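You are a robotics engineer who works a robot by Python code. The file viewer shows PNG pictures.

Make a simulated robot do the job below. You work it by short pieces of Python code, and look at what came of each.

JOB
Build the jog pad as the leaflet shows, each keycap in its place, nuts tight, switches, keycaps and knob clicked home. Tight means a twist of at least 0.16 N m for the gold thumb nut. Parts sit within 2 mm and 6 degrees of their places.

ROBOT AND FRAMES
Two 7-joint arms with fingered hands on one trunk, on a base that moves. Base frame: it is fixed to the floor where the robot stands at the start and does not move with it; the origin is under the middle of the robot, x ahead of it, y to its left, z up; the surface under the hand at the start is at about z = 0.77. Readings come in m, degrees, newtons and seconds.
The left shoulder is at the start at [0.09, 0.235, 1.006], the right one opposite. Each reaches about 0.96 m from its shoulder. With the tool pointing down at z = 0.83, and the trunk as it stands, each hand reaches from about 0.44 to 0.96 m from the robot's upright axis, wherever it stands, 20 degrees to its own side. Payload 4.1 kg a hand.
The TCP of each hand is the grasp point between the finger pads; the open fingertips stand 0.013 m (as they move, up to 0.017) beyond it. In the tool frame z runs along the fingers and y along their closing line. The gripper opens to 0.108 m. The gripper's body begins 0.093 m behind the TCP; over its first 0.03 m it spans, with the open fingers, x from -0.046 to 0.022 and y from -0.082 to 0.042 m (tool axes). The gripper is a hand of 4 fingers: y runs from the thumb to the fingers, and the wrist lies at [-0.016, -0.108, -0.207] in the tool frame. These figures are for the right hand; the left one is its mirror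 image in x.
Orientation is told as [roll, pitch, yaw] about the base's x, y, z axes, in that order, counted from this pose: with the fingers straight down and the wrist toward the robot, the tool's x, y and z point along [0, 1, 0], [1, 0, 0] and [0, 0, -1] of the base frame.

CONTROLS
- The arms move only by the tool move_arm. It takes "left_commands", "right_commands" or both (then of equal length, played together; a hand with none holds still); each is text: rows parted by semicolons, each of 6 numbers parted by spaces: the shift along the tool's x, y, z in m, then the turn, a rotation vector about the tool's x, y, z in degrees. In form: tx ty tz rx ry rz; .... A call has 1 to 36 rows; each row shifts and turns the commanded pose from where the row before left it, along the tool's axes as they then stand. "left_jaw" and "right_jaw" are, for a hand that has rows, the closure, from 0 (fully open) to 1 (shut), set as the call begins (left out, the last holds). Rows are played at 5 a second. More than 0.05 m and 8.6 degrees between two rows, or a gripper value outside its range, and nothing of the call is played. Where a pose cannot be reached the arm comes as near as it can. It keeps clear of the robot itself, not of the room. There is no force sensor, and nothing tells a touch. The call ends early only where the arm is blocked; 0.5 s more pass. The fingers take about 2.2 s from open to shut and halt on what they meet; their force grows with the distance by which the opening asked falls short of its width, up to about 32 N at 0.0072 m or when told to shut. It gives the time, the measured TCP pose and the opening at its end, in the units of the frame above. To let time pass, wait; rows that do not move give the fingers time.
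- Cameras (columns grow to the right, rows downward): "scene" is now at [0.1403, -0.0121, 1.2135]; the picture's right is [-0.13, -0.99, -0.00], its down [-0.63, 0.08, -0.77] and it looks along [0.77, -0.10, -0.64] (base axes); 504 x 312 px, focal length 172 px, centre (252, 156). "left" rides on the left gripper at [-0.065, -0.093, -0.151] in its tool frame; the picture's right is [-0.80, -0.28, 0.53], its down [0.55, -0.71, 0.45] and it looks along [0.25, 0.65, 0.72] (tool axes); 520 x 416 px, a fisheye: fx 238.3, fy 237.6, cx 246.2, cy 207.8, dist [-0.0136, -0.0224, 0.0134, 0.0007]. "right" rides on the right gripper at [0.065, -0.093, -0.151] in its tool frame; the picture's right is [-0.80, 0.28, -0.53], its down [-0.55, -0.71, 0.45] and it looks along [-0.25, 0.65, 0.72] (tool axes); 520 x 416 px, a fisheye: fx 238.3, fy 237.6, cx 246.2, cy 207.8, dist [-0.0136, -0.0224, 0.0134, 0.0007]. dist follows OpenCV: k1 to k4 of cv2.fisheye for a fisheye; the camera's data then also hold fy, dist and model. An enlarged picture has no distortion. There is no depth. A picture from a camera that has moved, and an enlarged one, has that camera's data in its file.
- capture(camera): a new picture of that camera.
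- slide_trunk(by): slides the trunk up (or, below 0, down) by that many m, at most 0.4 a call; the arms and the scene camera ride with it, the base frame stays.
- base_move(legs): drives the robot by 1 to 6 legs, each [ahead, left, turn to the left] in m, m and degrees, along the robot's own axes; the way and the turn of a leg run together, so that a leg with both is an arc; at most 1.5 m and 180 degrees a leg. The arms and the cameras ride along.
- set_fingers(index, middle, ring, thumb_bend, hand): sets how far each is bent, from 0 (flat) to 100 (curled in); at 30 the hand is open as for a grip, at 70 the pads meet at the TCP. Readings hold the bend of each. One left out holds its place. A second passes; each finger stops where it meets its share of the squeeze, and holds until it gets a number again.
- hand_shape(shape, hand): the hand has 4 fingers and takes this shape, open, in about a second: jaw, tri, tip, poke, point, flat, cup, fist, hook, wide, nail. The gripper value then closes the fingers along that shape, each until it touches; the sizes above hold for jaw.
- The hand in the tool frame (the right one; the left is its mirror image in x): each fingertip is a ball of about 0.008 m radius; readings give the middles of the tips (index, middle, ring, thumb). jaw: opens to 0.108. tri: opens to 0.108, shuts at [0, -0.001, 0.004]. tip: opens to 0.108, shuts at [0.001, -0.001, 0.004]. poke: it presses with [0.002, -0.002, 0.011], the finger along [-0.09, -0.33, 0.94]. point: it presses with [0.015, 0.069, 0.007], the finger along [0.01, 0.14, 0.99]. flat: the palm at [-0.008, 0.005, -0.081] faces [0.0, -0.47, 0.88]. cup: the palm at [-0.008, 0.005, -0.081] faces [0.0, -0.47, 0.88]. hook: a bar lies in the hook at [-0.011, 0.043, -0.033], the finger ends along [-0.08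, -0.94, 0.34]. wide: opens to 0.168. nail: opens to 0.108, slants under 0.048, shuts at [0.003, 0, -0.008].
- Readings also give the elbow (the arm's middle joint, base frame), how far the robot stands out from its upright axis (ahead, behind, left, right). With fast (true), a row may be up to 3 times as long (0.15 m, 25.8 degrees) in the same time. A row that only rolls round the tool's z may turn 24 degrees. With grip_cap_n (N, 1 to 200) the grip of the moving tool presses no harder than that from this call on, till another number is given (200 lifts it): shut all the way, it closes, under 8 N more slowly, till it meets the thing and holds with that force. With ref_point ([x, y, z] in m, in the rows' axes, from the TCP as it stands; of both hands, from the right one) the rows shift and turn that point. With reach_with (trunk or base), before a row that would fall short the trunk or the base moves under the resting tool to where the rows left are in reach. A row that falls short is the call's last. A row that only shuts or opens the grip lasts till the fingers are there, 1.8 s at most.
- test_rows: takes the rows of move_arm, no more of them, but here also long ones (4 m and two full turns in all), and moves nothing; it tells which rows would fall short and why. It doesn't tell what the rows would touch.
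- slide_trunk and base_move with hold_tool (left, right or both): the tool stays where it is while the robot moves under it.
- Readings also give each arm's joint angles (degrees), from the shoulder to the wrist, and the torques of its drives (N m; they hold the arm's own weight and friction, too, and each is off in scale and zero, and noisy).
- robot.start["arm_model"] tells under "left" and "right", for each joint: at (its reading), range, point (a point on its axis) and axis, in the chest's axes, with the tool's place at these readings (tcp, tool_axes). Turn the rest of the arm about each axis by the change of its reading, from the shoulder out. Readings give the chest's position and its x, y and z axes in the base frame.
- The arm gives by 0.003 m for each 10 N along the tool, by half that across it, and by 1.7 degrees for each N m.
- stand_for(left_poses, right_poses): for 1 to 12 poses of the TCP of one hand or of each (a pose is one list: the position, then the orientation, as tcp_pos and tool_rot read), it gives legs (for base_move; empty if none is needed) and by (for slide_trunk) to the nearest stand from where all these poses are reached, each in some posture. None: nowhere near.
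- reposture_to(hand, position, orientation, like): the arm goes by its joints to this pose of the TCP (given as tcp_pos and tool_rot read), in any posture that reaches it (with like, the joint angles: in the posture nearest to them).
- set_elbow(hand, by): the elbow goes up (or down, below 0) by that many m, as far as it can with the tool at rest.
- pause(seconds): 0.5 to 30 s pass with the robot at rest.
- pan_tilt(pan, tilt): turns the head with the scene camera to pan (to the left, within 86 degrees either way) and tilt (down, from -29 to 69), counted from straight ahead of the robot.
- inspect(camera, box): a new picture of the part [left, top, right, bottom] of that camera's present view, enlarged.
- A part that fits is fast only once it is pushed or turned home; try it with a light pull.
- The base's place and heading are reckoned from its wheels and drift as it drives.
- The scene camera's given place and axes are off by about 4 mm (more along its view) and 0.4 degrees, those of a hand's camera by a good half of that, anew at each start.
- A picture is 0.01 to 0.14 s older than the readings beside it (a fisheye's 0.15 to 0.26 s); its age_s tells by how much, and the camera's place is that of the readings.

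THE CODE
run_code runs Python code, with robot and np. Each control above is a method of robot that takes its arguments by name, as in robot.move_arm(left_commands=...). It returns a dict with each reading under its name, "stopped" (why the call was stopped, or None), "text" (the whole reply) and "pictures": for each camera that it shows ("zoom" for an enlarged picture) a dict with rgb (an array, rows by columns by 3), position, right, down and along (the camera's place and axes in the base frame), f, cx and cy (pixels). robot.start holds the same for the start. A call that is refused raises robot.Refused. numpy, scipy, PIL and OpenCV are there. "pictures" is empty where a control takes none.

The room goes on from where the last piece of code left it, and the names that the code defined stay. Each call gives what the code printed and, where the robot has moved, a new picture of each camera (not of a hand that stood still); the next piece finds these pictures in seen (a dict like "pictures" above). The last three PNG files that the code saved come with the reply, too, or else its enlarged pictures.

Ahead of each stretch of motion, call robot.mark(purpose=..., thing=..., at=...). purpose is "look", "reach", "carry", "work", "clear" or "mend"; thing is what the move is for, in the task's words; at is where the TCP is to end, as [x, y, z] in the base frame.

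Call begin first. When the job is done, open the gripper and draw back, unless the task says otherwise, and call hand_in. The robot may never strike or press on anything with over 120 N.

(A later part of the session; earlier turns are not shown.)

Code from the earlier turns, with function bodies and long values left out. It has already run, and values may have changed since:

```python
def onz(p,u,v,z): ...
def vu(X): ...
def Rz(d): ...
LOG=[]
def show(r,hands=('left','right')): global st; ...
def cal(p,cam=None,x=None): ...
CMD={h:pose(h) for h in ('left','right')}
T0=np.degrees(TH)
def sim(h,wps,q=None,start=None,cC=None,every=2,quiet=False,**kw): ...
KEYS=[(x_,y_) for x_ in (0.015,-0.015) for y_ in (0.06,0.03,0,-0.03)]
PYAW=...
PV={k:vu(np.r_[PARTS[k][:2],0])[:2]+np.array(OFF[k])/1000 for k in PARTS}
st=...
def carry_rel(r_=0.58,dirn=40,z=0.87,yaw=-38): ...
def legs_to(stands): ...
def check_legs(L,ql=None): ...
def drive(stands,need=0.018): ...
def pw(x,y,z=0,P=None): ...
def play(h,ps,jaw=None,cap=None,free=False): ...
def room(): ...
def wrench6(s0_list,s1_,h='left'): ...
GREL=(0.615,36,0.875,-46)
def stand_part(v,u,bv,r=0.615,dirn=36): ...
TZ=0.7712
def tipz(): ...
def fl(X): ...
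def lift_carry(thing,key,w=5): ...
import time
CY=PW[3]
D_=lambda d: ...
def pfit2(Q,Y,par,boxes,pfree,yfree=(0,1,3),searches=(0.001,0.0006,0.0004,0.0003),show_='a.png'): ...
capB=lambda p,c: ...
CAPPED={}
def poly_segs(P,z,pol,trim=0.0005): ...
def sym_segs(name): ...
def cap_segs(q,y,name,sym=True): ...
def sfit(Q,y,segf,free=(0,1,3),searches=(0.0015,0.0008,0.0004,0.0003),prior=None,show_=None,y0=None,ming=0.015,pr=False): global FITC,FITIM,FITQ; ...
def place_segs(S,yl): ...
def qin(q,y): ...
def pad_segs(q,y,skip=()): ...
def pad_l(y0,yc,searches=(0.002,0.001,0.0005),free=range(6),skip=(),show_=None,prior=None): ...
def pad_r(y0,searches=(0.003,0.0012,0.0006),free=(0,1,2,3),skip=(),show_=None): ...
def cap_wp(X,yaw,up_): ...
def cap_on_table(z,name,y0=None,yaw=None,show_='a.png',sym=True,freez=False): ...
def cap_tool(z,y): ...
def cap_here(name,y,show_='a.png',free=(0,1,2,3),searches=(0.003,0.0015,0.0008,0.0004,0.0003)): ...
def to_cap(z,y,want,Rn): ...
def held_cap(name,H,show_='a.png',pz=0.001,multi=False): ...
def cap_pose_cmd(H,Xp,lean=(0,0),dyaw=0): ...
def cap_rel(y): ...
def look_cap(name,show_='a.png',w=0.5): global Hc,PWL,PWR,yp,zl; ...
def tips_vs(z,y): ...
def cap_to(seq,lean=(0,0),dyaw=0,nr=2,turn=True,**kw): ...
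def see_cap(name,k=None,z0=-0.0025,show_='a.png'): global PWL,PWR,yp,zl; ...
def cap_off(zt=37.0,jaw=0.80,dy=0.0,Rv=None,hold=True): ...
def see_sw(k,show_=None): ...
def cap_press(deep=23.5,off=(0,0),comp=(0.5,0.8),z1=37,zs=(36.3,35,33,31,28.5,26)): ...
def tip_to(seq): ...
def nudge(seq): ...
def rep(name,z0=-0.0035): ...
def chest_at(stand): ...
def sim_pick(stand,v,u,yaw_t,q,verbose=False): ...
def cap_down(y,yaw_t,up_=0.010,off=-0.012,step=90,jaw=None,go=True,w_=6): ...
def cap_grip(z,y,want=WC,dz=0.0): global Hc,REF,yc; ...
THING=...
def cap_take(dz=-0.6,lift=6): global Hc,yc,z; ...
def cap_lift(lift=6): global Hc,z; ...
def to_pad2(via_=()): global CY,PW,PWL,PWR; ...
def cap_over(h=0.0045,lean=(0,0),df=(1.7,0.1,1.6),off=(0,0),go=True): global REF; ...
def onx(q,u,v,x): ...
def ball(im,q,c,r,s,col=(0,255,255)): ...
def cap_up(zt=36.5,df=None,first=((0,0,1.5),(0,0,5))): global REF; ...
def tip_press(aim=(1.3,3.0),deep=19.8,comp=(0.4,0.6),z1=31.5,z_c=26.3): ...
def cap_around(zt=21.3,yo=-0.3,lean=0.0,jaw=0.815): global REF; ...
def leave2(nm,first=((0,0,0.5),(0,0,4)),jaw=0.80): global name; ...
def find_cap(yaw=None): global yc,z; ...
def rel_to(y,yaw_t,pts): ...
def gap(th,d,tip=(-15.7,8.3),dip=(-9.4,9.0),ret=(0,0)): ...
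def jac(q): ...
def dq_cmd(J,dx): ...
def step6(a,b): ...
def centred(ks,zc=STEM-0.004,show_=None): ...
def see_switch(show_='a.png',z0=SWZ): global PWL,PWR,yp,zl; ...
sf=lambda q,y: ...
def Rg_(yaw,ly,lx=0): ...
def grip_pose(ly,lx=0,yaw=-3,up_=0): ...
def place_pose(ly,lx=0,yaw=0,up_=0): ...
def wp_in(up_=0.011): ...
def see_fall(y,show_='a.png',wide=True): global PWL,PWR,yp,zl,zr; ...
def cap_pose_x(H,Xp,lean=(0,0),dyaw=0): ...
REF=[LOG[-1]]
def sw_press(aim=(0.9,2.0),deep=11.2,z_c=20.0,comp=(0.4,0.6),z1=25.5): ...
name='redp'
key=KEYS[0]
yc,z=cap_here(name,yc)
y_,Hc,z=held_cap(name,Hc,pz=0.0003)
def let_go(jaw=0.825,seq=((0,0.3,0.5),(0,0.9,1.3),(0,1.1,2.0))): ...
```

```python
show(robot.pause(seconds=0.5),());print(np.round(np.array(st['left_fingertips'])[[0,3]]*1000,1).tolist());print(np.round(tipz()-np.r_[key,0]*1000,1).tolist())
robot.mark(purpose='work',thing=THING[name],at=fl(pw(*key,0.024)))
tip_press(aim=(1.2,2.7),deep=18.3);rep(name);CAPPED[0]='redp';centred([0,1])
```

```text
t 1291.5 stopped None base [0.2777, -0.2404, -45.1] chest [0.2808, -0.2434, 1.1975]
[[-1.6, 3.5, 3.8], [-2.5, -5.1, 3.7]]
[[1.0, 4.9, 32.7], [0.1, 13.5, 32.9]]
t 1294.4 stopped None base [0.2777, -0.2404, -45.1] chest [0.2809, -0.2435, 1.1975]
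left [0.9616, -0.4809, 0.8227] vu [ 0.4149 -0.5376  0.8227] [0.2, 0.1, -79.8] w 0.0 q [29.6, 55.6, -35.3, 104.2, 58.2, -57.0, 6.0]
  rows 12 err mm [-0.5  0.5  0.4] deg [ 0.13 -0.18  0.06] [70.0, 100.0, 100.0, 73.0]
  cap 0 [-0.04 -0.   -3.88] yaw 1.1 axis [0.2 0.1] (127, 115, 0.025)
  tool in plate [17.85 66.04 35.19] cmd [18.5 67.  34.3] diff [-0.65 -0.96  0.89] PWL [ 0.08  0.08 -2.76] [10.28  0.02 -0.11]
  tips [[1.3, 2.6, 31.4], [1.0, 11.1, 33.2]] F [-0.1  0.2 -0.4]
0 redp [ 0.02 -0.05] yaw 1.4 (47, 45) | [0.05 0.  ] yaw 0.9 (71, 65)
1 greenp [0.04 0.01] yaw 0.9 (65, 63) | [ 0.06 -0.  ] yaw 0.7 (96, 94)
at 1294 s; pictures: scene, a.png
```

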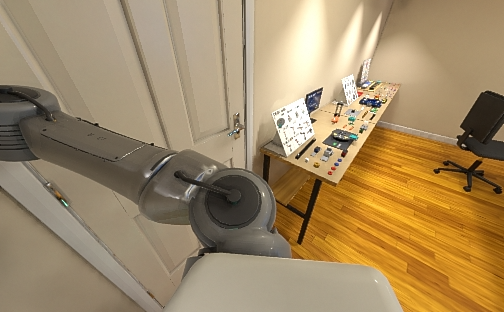

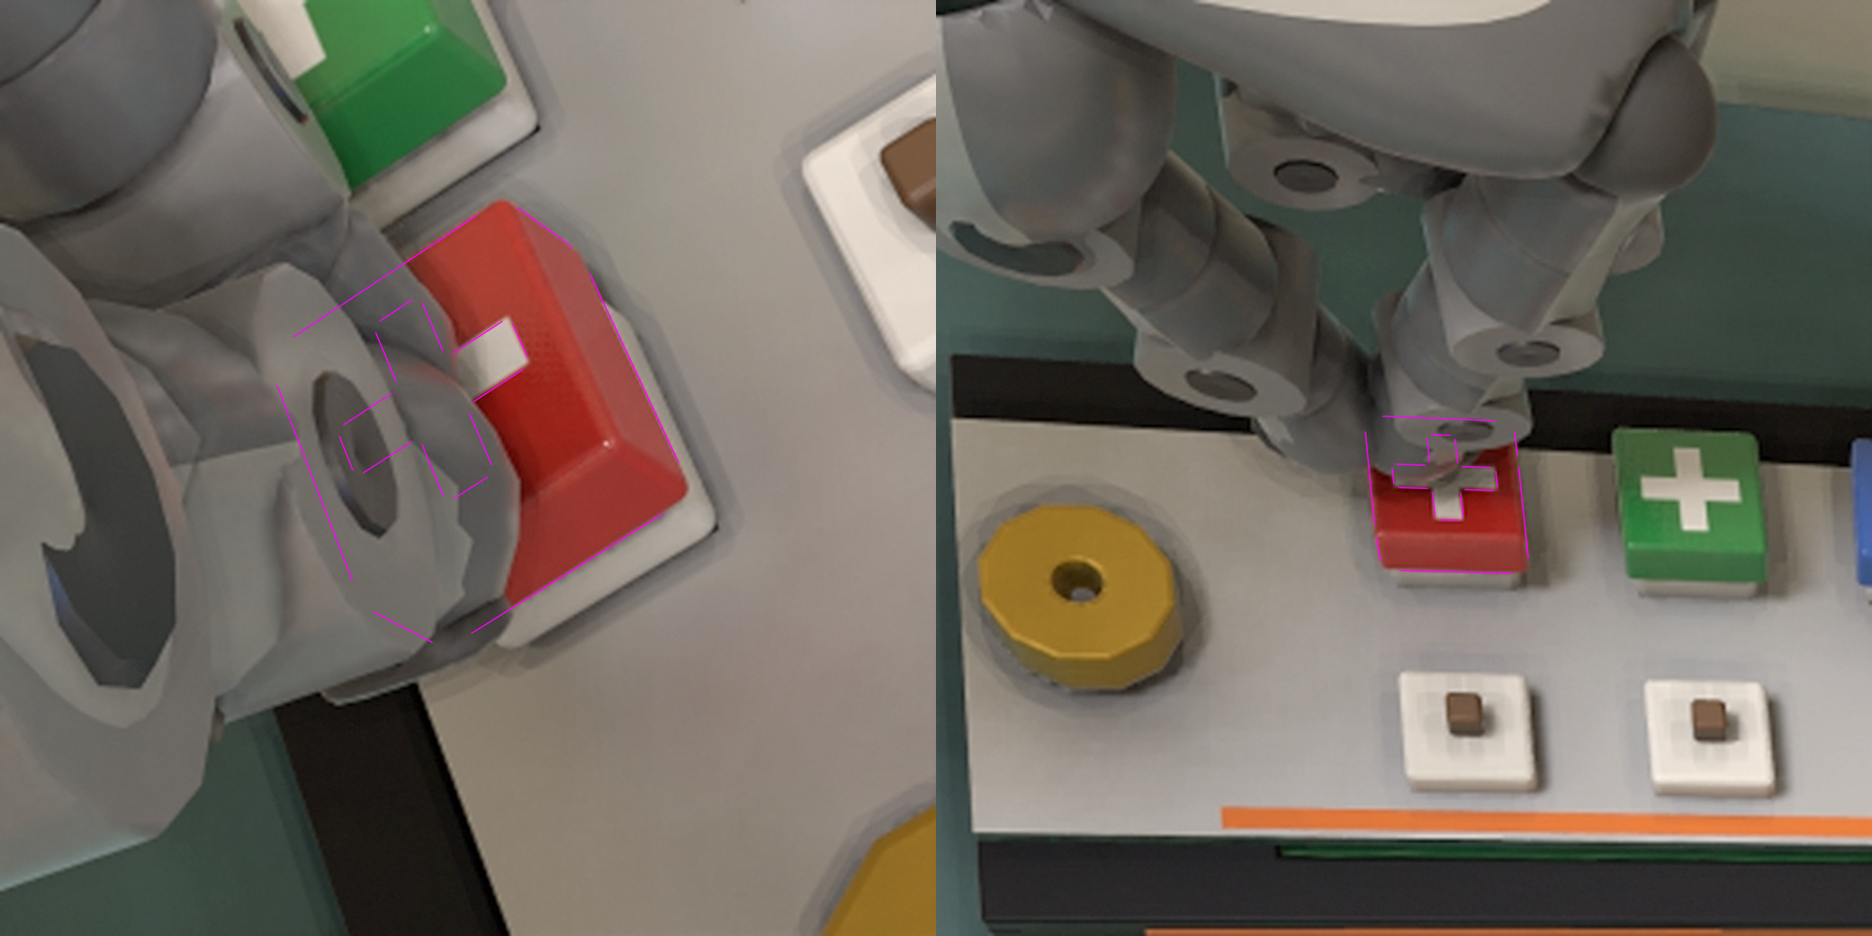

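```python
key=KEYS[6]; name='bluem'
p,R=CMD['left'];q,e=sim('left',[(np.r_[p[:2],0.842],R),carry_rel(*GREL)],v=0.04,w=6,blend=0.02,quiet=True)
for bv in (-0.285,-0.305):
    S=stand_part(*PV[name],bv);print(S,check_legs(legs_to([S]),q));sim_pick(S,*PV[name],-18,q)
```

```text
rows 7 worst (0.041, 'back', 1, 0) end [  9  78 -22 129  74 -50  -2] 
base clearance {'left': (0.021, 'chart', 0, 0.4), 'right': (0.064, 'leaf', 0, 0.2)}
(-0.285, -0.06861489713101848, 6.123760496533166) 0.021
  n 7 worst (0.125, 'table', 0, 6) margin 12 maxstep 8 end [  1  64 -26 125  40 -52  24] 
  n 8 worst (0.135, 'table', 0, 0) margin 15 maxstep 6 end [ 10  80 -24 129  74 -48  -1] 
base clearance {'left': (0.027, 'chart', 0, 0.4), 'right': (0.065, 'leaf', 0, 0.2)}
(-0.305, -0.045358469024168124, 3.2658055521960137) 0.027
  n 8 worst (0.123, 'table', 0, 7) margin 12 maxstep 7 end [  0  62 -26 126  37 -54  27] 
  n 8 worst (0.134, 'table', 0, 0) margin 15 maxstep 7 end [ 10  80 -24 129  74 -48  -1]
at 1294 s; pictures: none, as the robot has not moved
```

```python
leave2('bluem',first=(),jaw=0.76);drive([stand_part(*PV[name],-0.305)]);find_cap(yaw=PYAW[name]+90)
```

```text
rows 7 worst (0.041, 'back', 1, 0) end [  9  78 -22 129  74 -50  -2] 
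t 1296.3 stopped None base [0.2777, -0.2404, -45.1] chest [0.2814, -0.2425, 1.1967]
left [0.8846, -0.3379, 0.8751] vu [ 0.3574 -0.3857  0.8751] [0.5, -0.2, -90.8] w 0.0252 q [7.7, 78.8, -21.9, 128.7, 73.0, -48.6, -1.8]
  rows 7 err mm [-0.4 -0.2  0.1] deg [-0.21 -0.5   0.3 ] [60.0, 93.0, 95.0, 61.0]
(0.042, 'leaf')
base clearance {'left': (0.026, 'chart', 0, 0.4), 'right': (0.064, 'leaf', 0, 0.2)}
t 1299.5 stopped None base [0.1829, -0.0903, 10.2] chest [0.1861, -0.0862, 1.1973]
left [0.6057, 0.357, 0.8755] vu [0.1728 0.3399 0.8755] [0.1, -0.1, -35.8] w 0.0252 q [7.9, 78.9, -22.0, 128.7, 73.7, -48.7, -2.3]
sfit [ 0.5932  0.3668  0.7712 78.2924  0.      0.    ] (90, 89, 0.026)
[0.1617 0.3513 0.7712] 70.70418574433175 (90, 89, 0.026)
at 1300 s; pictures: scene, right, left, a.png
```

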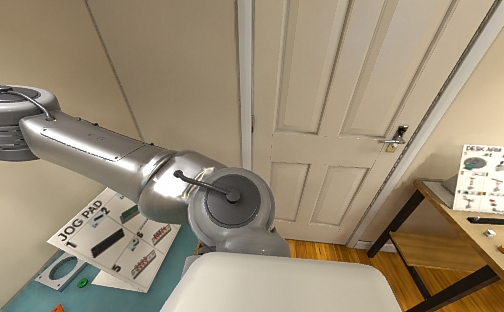

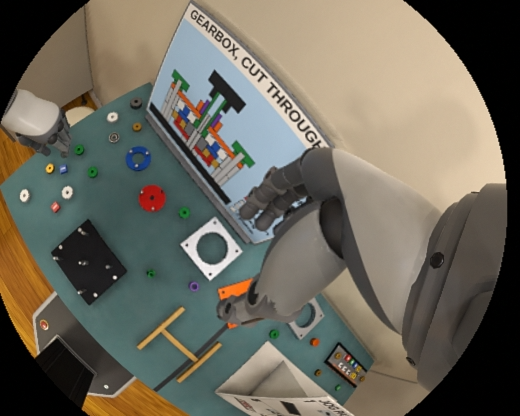

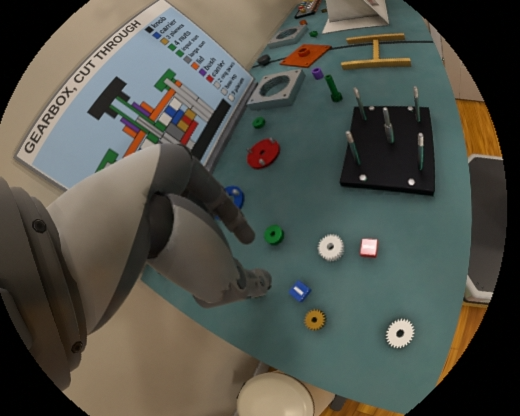

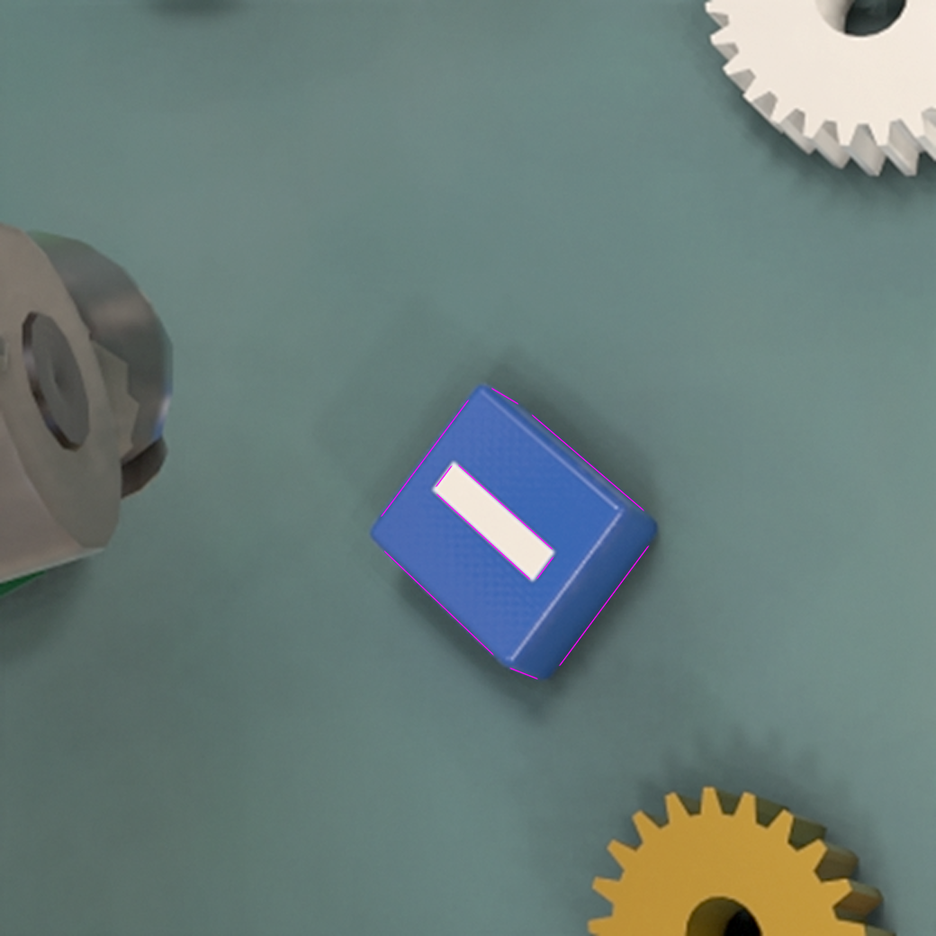

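```python
q=cal(z);s=z['rgb'].shape[1]/936
g=onz(q,725*s,925*s,TZ+0.007);e_=[onz(q,a_*s,b_*s,TZ+0.007) for a_,b_ in ((709,787),(608,840),(592,882),(636,812))]
rg=np.mean([np.linalg.norm(x-g) for x in e_]);gr=(vu(g)-vu(yc[:3]))[:2]*1000;print(gr,rg*1000)
a_=np.radians(yc[3]-T0-90);print('thumb gap',np.linalg.norm(gr+21*np.array([np.cos(a_),np.sin(a_)]))-rg*1000-8)
cap_down(yc,-19,off=0,step=180,go=False)
```

```text
[-28.0726  22.7608] 10.913121420728578
thumb gap -1.0688486384112874
rows 8 worst (0.134, 'table', 0, 7) end [ -3  66 -23 127  40 -52  26]
at 1300 s; pictures: none, as the robot has not moved
```

```python
cap_down(yc,-19,off=0,step=180,jaw=0.805);time.sleep(0.6);yc,z=cap_here(name,yc);print(np.round(np.array(st['left_fingertips'])[[0,3]]*1000,1).tolist(),room())
```

```text
rows 8 worst (0.134, 'table', 0, 7) end [ -3  66 -23 127  40 -52  26] 
t 1301.6 stopped None base [0.1829, -0.0903, 10.2] chest [0.1861, -0.0856, 1.1975]
left [0.5953, 0.3658, 0.7934] vu [0.1636 0.35   0.7934] [0.0, 0.2, -11.7] w 0.0198 q [-2.4, 65.1, -23.1, 127.1, 39.8, -52.3, 25.6]
  rows 8 err mm [ 1.6 -0.9 -0.7] deg [0.04 0.2  0.01] [61.0, 93.0, 95.0, 62.0]
sfit [ 0.594   0.3664  0.7712 78.1598  0.      0.    ] (74, 74, 0.018)
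  top in tool: by size [ 0.2  0.5 13.1] by table [ 0.3  0.7 13.4] yaw 0.0 (74, 74, 0.014) cmd z-TZ 22.9
[[-0.7, 17.9, 4.6], [0.7, -18.9, 2.9]] (0.132, 'table')
at 1302 s; pictures: scene, left, a.png
```

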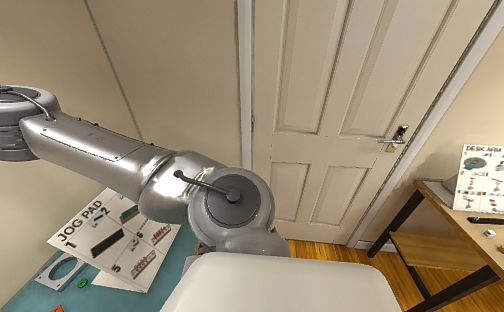

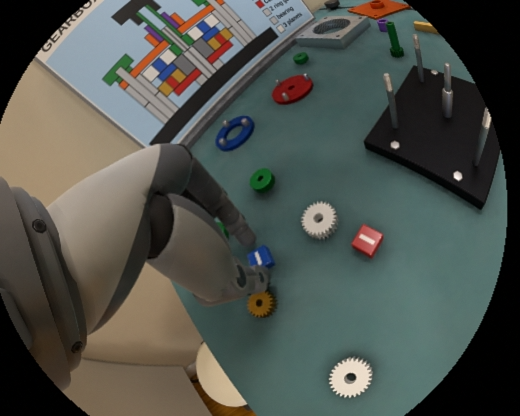

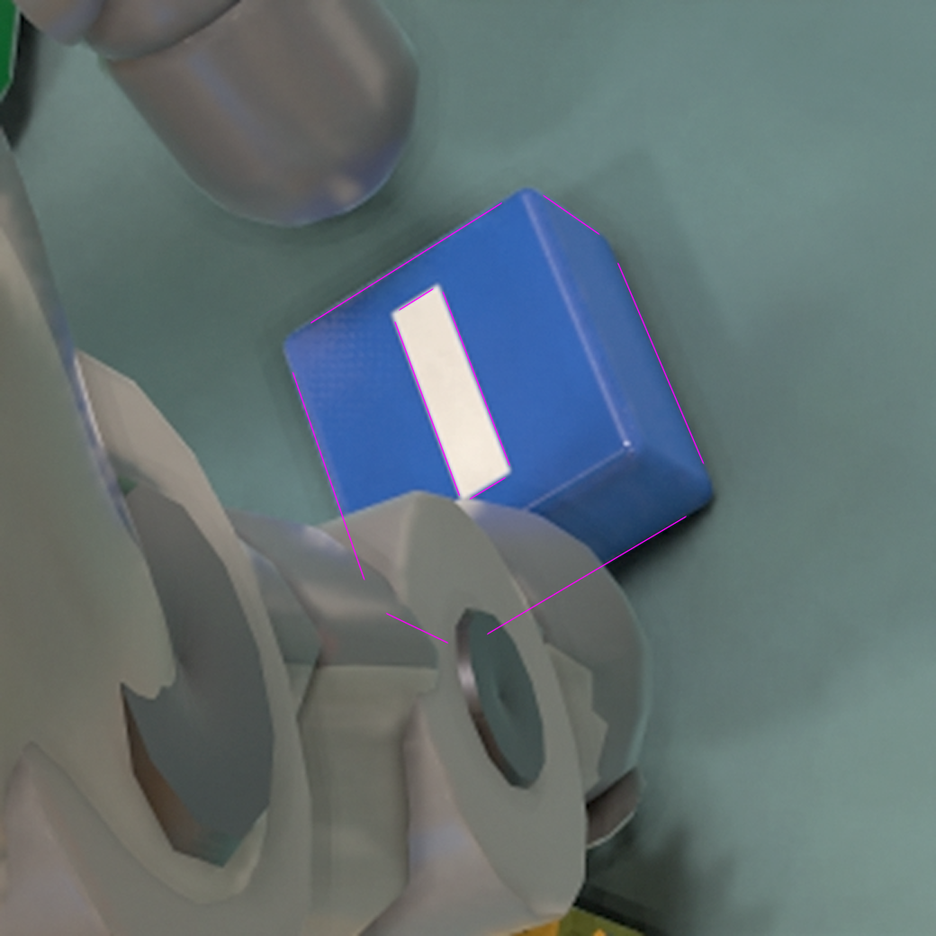

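```python
z=cap_grip(z,yc,want=np.array([0.0004,-0.001,0.003]),dz=-0.0003)
```

```text
step [  1.4  -0.5 -10.6] turn 0.0
t 1303.2 stopped None base [0.1829, -0.0904, 10.2] chest [0.186, -0.0858, 1.1975]
left [0.5952, 0.3664, 0.784] vu [0.1636 0.3506 0.784 ] [0.0, 0.1, -11.7] w 0.0199 q [-2.5, 64.1, -23.9, 125.8, 39.0, -51.4, 24.9]
  rows 4 err mm [0.1 0.1 0.5] deg [0.02 0.1  0.  ] [62.0, 93.0, 95.0, 62.0]
sfit [ 0.5944  0.3658  0.7712 78.1846  0.      0.    ] (74, 73, 0.024)
  top in tool: by size [ 0.3 -0.6  2.9] by table [ 0.2 -0.8  2.6] yaw 0.0 (74, 73, 0.013) cmd z-TZ 12.3
  tips [[-1.0, -18.6, 8.0], [0.5, 18.2, 9.8]] F [ 0.7 -2.7  1.1]
at 1303 s; pictures: scene, left, a.png
```

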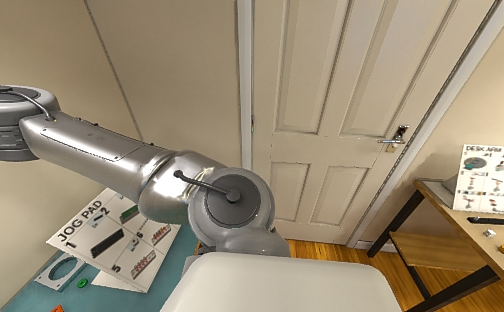

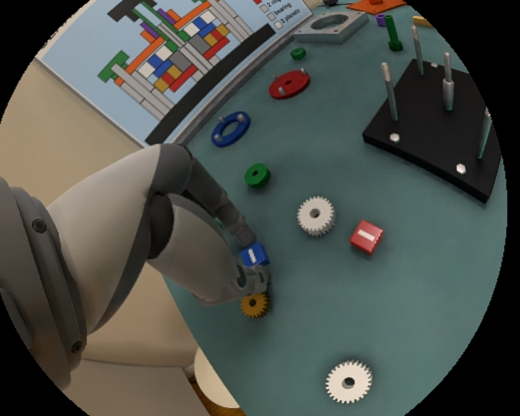

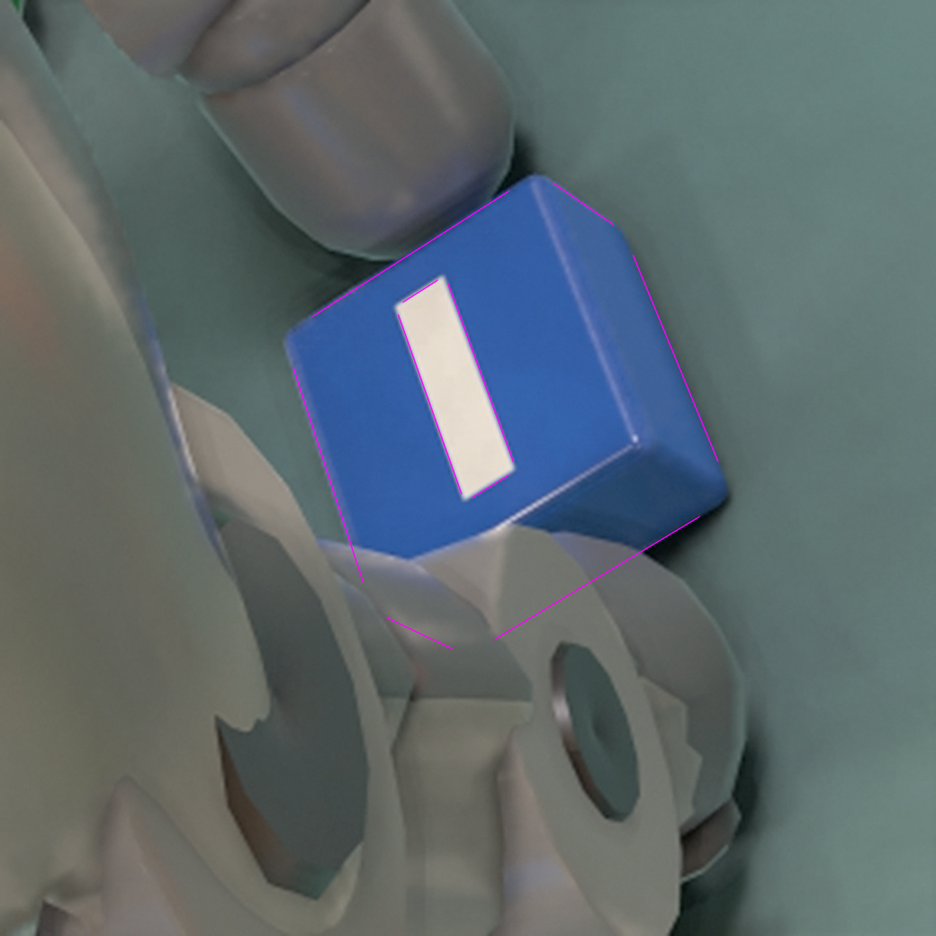

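```python
def cap_take2(dz=-0.3):
    global Hc,z,y_
    p0,R0=CMD['left'];M=cap_tool(z,yc)[1];play('left',[(p0+[0,0,dz/1000],R0)]*5,jaw=1.0,cap=5);time.sleep(0.3);t=np.array(st['left_fingertips'])[[0,3]]
    H=cap_tool(z,yc)[0].copy();H[1]=t[:,1].mean();y_,Hc,z=held_cap(name,(H,M),pz=0.0005,multi=True);print('  tips',tips_vs(z,y_),'above table %.1f'%((y_[2]-TZ)*1000),'F',np.round(wrench6(REF,st)[0][:3],1))
def cap_lift2():
    global Hc,z,y_
    p0,R0=CMD['left'];robot.mark(purpose='carry',thing=THING[name],at=fl(pw(*key,0.022)))
    play('left',[(p0+[0,0,d/1000],R0) for d in (1.5,3.5,6)]);time.sleep(0.4)
    y_,Hc,z=held_cap(name,Hc,pz=0.0004);print('  tips',tips_vs(z,y_),'above table %.1f'%((y_[2]-TZ)*1000))
cap_take2(-0.3)
```

```text
t 1304.7 stopped None base [0.1829, -0.0903, 10.2] chest [0.1859, -0.0859, 1.1975]
left [0.5952, 0.3669, 0.7842] vu [0.1637 0.3511 0.7842] [0.0, 0.0, -11.7] w 0.0117 q [-2.5, 64.1, -23.8, 125.7, 39.0, -51.3, 24.8]
  rows 5 err mm [0.1 0.6 1. ] deg [0. 0. 0.] [64.0, 98.0, 100.0, 65.0]
  top in tool [-0.3 -1.8  3. ] yaw -1.0 axis in tool [0.3 0.2] (66, 61, 0.021) tips [[-0.4, 13.9, 4.5], [-0.7, -15.6, 2.3]]
  tips [[0.2, -15.7, 8.4], [-0.6, 13.8, 10.6]] above table -0.2 F [-0.3 -2.7  1.5]
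at 1305 s; pictures: scene, left, a.png
```

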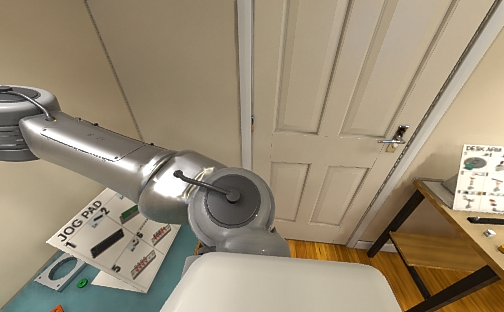

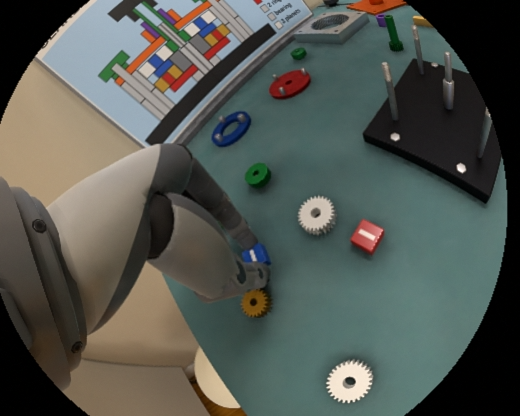

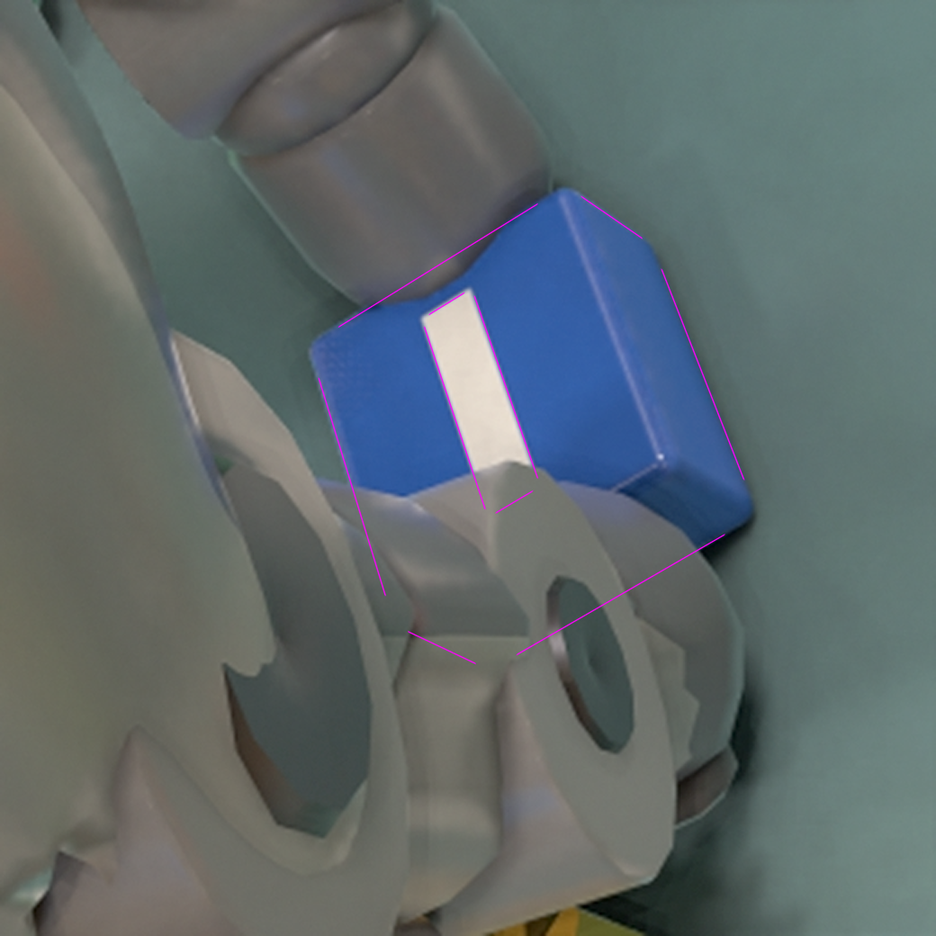

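```python
cap_lift2()
```

```text
t 1305.7 stopped None base [0.1829, -0.0903, 10.2] chest [0.186, -0.0856, 1.1975]
left [0.596, 0.3651, 0.7865] vu [0.1642 0.3492 0.7865] [0.1, 0.3, -11.7] w 0.0112 q [-2.4, 64.6, -23.6, 126.3, 39.3, -51.8, 25.2]
  rows 3 err mm [ 0.9 -1.2 -2.7] deg [0.16 0.27 0.  ] [64.0, 99.0, 100.0, 65.0]
  top in tool [-0.3 -2.   3.2] yaw -1.1 axis in tool [ 0.3 -0.7] (65, 60, 0.019) tips [[-0.4, 13.9, 4.5], [-0.7, -15.6, 2.3]]
  tips [[0.2, -15.9, 8.4], [-0.6, 13.6, 10.9]] above table 3.6
at 1306 s; pictures: scene, left, a.png
```

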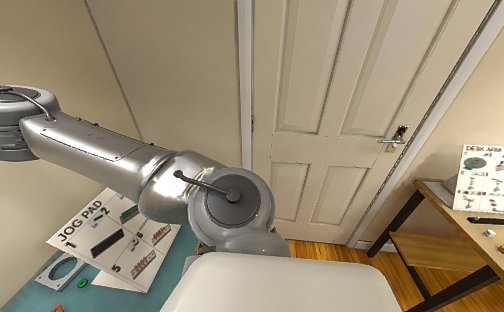

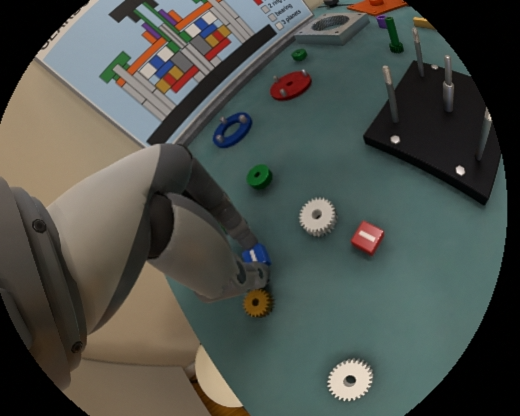

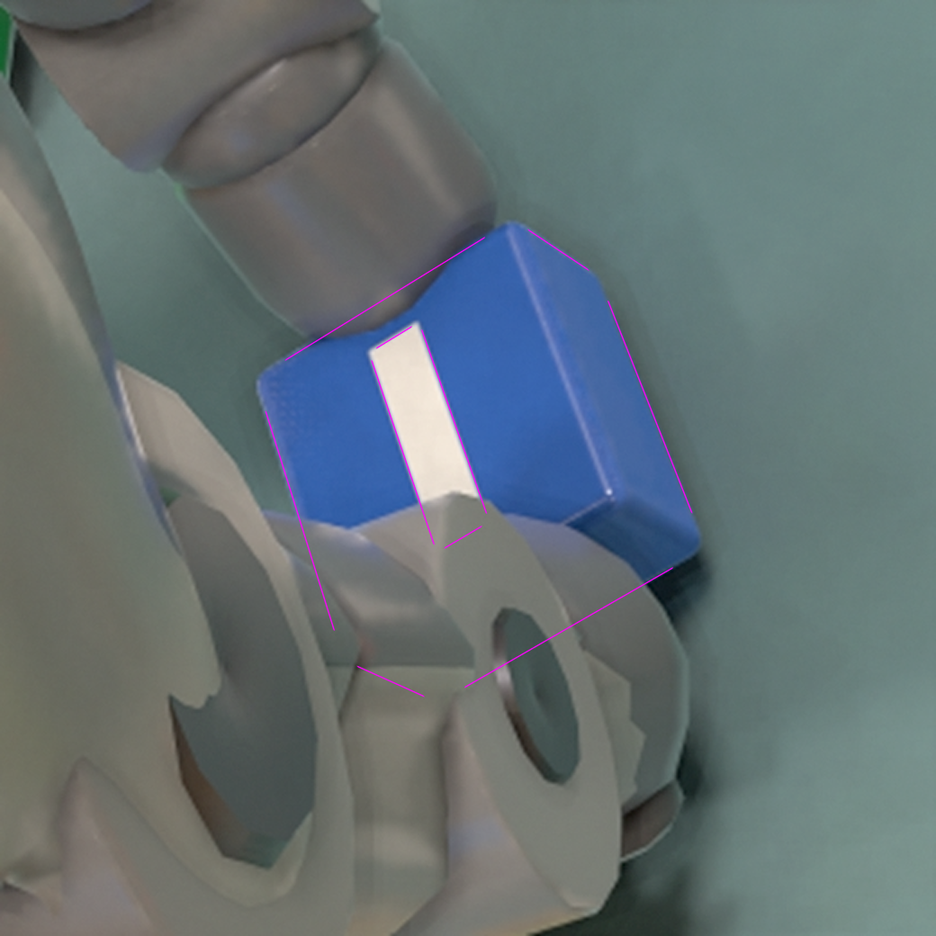

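```python
z0_=z;H0=Hc
time.sleep(1.0);r=robot.inspect(camera='left',box=[200,200,310,310]);print(r['text'][:200])
y_,Hc,z=held_cap(name,Hc,pz=0.0002);print('  tips',tips_vs(z,y_))
```

```text
4.30 times; it has an f, cx and cy of its own
  top in tool [-0.3 -2.   3.2] yaw -1.2 axis in tool [ 0.3 -1. ] (65, 60, 0.019) tips [[-0.4, 13.9, 4.5], [-0.7, -15.6, 2.3]]
  tips [[0.2, -15.9, 8.3], [-0.7, 13.6, 11.0]]
at 1306 s; pictures: a.png
```

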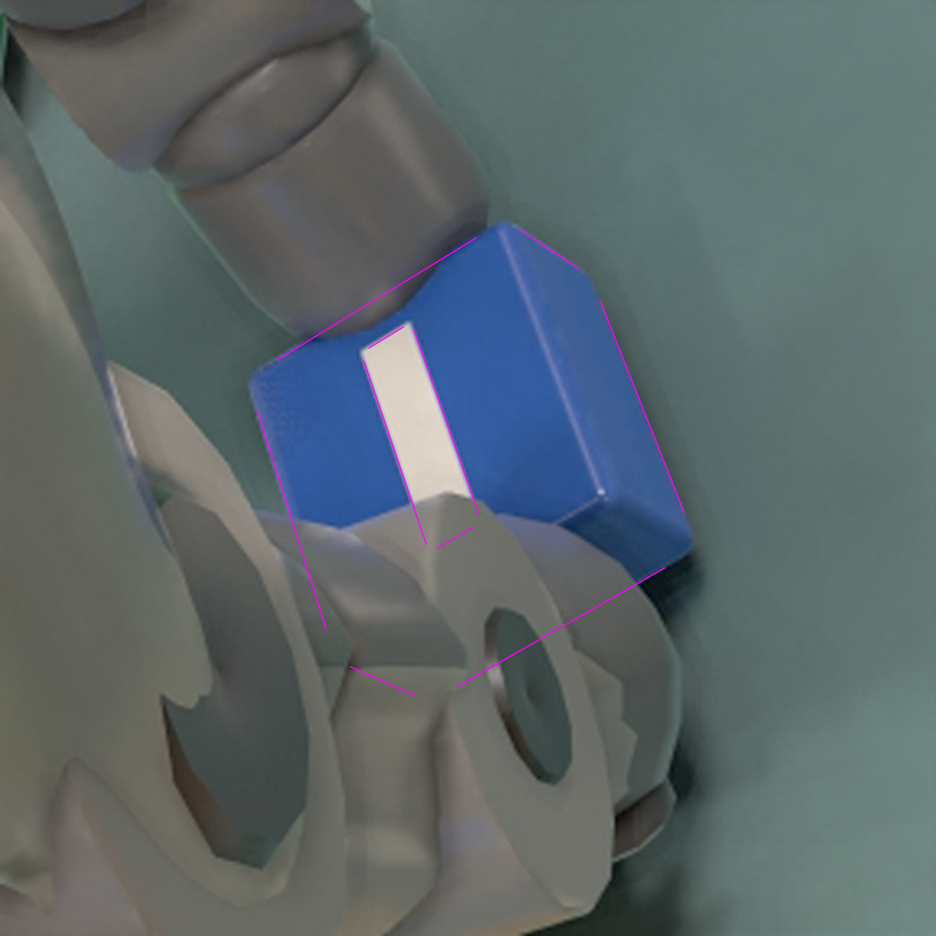

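```python
for i in list(range(517,547))+list(range(563,583))+list(range(585,608)):
    s_=LOG[i]
    if 'left_width' in s_: print(i,s_['clock'],s_['left_width'],np.round(np.array(s_['left_fingertips'])[[0,3]]*1000,1).tolist(),s_['left_tcp_pos'][2])
```

```text
517 1012.8 0.0206 [[-0.1, 19.3, 4.6], [0.9, -18.3, 3.2]] 0.8028
518 1014.1 0.0206 [[0.1, 17.9, 3.3], [0.9, -18.3, 3.2]] 0.8177
519 1018.0 0.0 [[-1.8, 4.6, 3.9], [-1.1, -5.1, 1.5]] 0.8206
520 1021.3 0.0 [[-1.8, 4.6, 3.9], [-1.1, -5.1, 1.5]] 0.819
521 1022.2 0.102 [[-0.3, 56.0, 5.1], [7.3, -54.9, 4.1]] 0.819
522 1024.8 0.0288 [[-1.3, 22.8, -6.6], [-0.4, -22.6, -8.1]] 0.7956
523 1026.5 0.0287 [[-1.3, 22.8, -6.6], [-0.4, -22.6, -8.1]] 0.7752
524 1027.8 0.012 [[-1.3, 14.7, -6.9], [-0.8, -13.6, -9.7]] 0.7752
525 1028.9 0.0121 [[-1.3, 14.7, -6.9], [-0.8, -13.6, -9.7]] 0.7911
526 1032.0 0.0 [[-2.9, 6.2, -6.9], [-3.5, -6.2, -8.7]] 0.8072
527 1033.5 0.0 [[-2.9, 6.2, -6.9], [-3.5, -5.7, -8.9]] 0.8358
528 1034.4 0.1027 [[0.0, 55.1, 5.3], [7.3, -56.3, 2.9]] 0.8355
529 1037.1 0.0267 [[0.1, 21.1, 4.2], [0.8, -22.3, 2.8]] 0.7985
530 1038.4 0.0267 [[0.1, 21.1, 4.2], [0.8, -22.3, 2.8]] 0.783
531 1039.0 0.0267 [[0.1, 21.1, 4.2], [0.8, -22.3, 2.8]] 0.783
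532 1039.3 0.0267 [[0.1, 21.1, 4.2], [0.8, -22.3, 2.8]] 0.7829
533 1040.6 0.0101 [[-0.9, 14.0, 4.4], [0.5, -15.6, 2.9]] 0.7843
534 1042.5 0.0102 [[0.5, 13.8, 5.5], [0.0, -16.1, 4.2]] 0.7833
535 1045.2 0.0247 [[-0.2, 19.6, 4.2], [1.0, -20.6, 3.3]] 0.784
536 1046.0 0.0247 [[-0.2, 19.6, 4.2], [0.7, -20.3, 3.1]] 0.7845
537 1046.7 0.0116 [[0.5, 16.8, 5.4], [-0.1, -15.0, 3.7]] 0.784
538 1047.6 0.0116 [[-1.7, 16.4, 5.1], [-0.1, -15.0, 3.7]] 0.7839
539 1048.7 0.0139 [[-1.2, 15.5, 4.3], [-0.1, -13.6, 3.3]] 0.7902
540 1051.1 0.0143 [[-1.2, 15.5, 4.3], [0.8, -15.0, 3.4]] 0.8188
541 1052.2 0.0143 [[-1.2, 15.5, 4.3], [0.8, -15.0, 3.4]] 0.8114
542 1053.1 0.0143 [[-1.2, 15.5, 4.3], [0.8, -15.0, 3.4]] 0.8118
543 1053.8 0.0143 [[-1.2, 15.5, 4.3], [0.8, -15.0, 3.4]] 0.8106
544 1054.5 0.0144 [[-1.2, 15.5, 4.3], [0.8, -15.0, 3.4]] 0.809
545 1055.8 0.0139 [[-0.8, 15.1, 4.8], [-0.2, -14.1, 3.4]] 0.8079
546 1058.3 0.0192 [[0.8, 18.4, 4.7], [1.1, -18.7, 2.8]] 0.824
563 1086.4 0.0212 [[0.4, 17.0, 3.9], [0.2, -18.1, 3.3]] 0.8079
564 1087.1 0.0212 [[0.4, 17.0, 3.9], [0.2, -18.1, 3.3]] 0.8055
565 1087.6 0.0212 [[0.4, 17.0, 3.9], [0.2, -18.1, 3.3]] 0.8055
566 1088.1 0.0212 [[0.4, 17.0, 3.9], [1.0, -19.2, 3.0]] 0.8056
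567 1088.9 0.022 [[0.4, 17.0, 3.9], [1.1, -19.9, 2.8]] 0.8062
568 1090.6 0.0209 [[0.4, 17.0, 3.9], [0.9, -18.5, 2.8]] 0.8276
569 1092.8 0.0266 [[0.1, 21.8, 4.1], [0.6, -21.8, 3.1]] 0.8753
570 1096.2 0.0266 [[0.1, 21.8, 4.1], [0.6, -21.8, 3.1]] 0.8775
571 1098.1 0.0266 [[0.1, 21.8, 4.1], [0.6, -21.8, 3.1]] 0.7933
572 1099.1 0.0266 [[0.1, 21.8, 4.1], [0.6, -21.8, 3.1]] 0.7832
573 1101.0 0.0125 [[0.0, 15.0, 3.9], [-0.6, -14.7, 2.6]] 0.7834
574 1102.0 0.0124 [[0.0, 15.0, 3.9], [-0.6, -14.7, 2.6]] 0.7884
575 1103.8 0.0135 [[0.0, 15.0, 3.9], [-0.6, -14.7, 2.6]] 0.8751
576 1107.5 0.0128 [[0.0, 15.0, 3.9], [-0.6, -14.7, 2.6]] 0.8748
577 1110.0 0.0128 [[0.0, 15.0, 3.9], [-0.6, -14.7, 2.6]] 0.8138
578 1111.3 0.0124 [[0.0, 15.0, 3.9], [-0.6, -14.7, 2.6]] 0.8133
579 1112.5 0.0125 [[0.0, 15.0, 3.9], [-0.6, -14.7, 2.6]] 0.8114
580 1113.8 0.0129 [[0.0, 15.0, 3.9], [-0.6, -14.7, 2.6]] 0.8088
581 1115.0 0.0164 [[-0.2, 16.7, 4.8], [0.8, -17.6, 3.6]] 0.8088
582 1116.5 0.016 [[-1.4, 16.7, 5.3], [0.8, -17.6, 3.6]] 0.8241
585 1136.2 0.0189 [[0.2, 17.4, 5.5], [0.4, -17.8, 3.1]] 0.8071
586 1137.3 0.0159 [[0.5, 16.1, 4.9], [0.7, -16.9, 3.2]] 0.8069
587 1138.0 0.0159 [[0.2, 16.1, 5.2], [0.7, -16.9, 3.2]] 0.8069
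588 1138.9 0.0141 [[1.0, 16.2, 5.2], [0.7, -16.9, 3.2]] 0.8099
589 1142.2 0.0205 [[-0.8, 18.4, 4.0], [1.1, -18.8, 2.8]] 0.8748
590 1144.8 0.0205 [[-0.8, 18.4, 4.0], [1.1, -18.8, 2.8]] 0.8746
591 1146.1 0.0243 [[-1.2, 20.2, 3.7], [0.9, -21.7, 2.8]] 0.7955
592 1147.1 0.0251 [[0.0, 20.1, 3.7], [0.9, -21.7, 2.8]] 0.7833
593 1148.6 0.0136 [[-0.1, 15.3, 4.2], [-0.1, -15.8, 3.0]] 0.7832
594 1150.2 0.0126 [[-0.1, 15.3, 4.2], [-0.1, -15.8, 3.0]] 0.7883
595 1151.6 0.0126 [[-0.1, 15.3, 4.2], [-0.1, -15.8, 3.0]] 0.8751
596 1154.5 0.0126 [[-0.1, 15.3, 4.2], [-0.1, -15.8, 3.0]] 0.8755
597 1157.3 0.0126 [[-0.1, 15.3, 4.2], [-0.1, -15.8, 3.0]] 0.8151
598 1158.4 0.0126 [[-0.1, 15.3, 4.2], [-0.1, -15.8, 3.0]] 0.8138
599 1159.5 0.014 [[-0.1, 15.3, 4.2], [-0.1, -15.8, 3.0]] 0.813
600 1160.6 0.0142 [[-0.1, 15.3, 4.2], [-0.1, -15.8, 3.0]] 0.8103
601 1161.5 0.0142 [[-0.1, 15.3, 4.2], [-0.1, -15.8, 3.0]] 0.8105
602 1162.2 0.0142 [[-0.1, 15.3, 4.2], [-0.1, -15.8, 3.0]] 0.811
603 1163.3 0.0142 [[-0.1, 15.3, 4.2], [-0.1, -15.8, 3.0]] 0.8108
604 1164.8 0.0129 [[-0.1, 15.3, 4.2], [-0.4, -13.8, 3.1]] 0.8097
605 1165.8 0.0133 [[-0.1, 15.3, 4.2], [-0.4, -13.8, 3.1]] 0.8092
606 1167.3 0.0167 [[0.7, 17.6, 4.9], [0.4, -17.3, 2.8]] 0.8098
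607 1169.0 0.0153 [[-1.5, 16.7, 4.8], [0.4, -17.3, 2.8]] 0.8229
at 1306 s; pictures: none, as the robot has not moved
```

```python
lift_carry(THING[name],key);print(room());y_,Hc,z=held_cap(name,Hc,pz=0.0003)
if FITQ[1]>45:
    to_pad2();y_,Hc,z=held_cap(name,Hc,pz=0.0003);cap_over(h=0.0045,lean=(0,13),df=(0.3,-1.0,2.0),off=(0,1.0),go=False)
```

```text
rows 8 worst (0.139, 'table', 0, 0) end [ 10  80 -24 129  74 -48  -1] 
t 1307.5 stopped None base [0.1829, -0.0903, 10.2] chest [0.1863, -0.0854, 1.1975]
left [0.6092, 0.353, 0.8746] vu [0.1757 0.3355 0.8746] [0.3, -0.1, -35.8] w 0.0112 q [9.5, 79.5, -24.3, 128.7, 72.8, -47.7, -1.1]
  rows 8 err mm [ 0.6 -0.6 -0.4] deg [ 0.18 -0.26  0.  ] [64.0, 99.0, 100.0, 65.0]
(0.208, 'chart')
  top in tool [-0.2 -1.8  3.5] yaw -1.0 axis in tool [ 0.6 -0.4] (63, 60, 0.024) tips [[-0.4, 13.9, 4.5], [-0.7, -15.6, 2.3]]
base clearance {'left': (0.028, 'chart', 0, 0.6), 'right': (0.065, 'leaf', 0, 0.8)}
t 1310.8 stopped None base [0.2725, -0.2386, -45.4] chest [0.2786, -0.2422, 1.1977]
left [0.8795, -0.3443, 0.8738] vu [ 0.3515 -0.3914  0.8738] [0.2, 0.0, -91.5] w 0.0112 q [9.5, 79.5, -24.3, 128.7, 72.8, -47.7, -1.1]
moved [-1.3 -2.5 -1.  -0.1] (1502, 1063, 0.086)
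anchor [ 0.4786 -0.0045  0.    ] 7.5
  top in tool [ 0.2 -1.7  3.9] yaw -1.2 axis in tool [ 0.8 -1.2] (64, 59, 0.019) tips [[-0.4, 13.9, 4.5], [-0.7, -15.6, 2.3]]
rows 9 worst (0.037, 'leaf', 0, 3) end [ 28  47 -35 102  46 -48  11]
at 1311 s; pictures: scene, right, left, b.png, a.png
```

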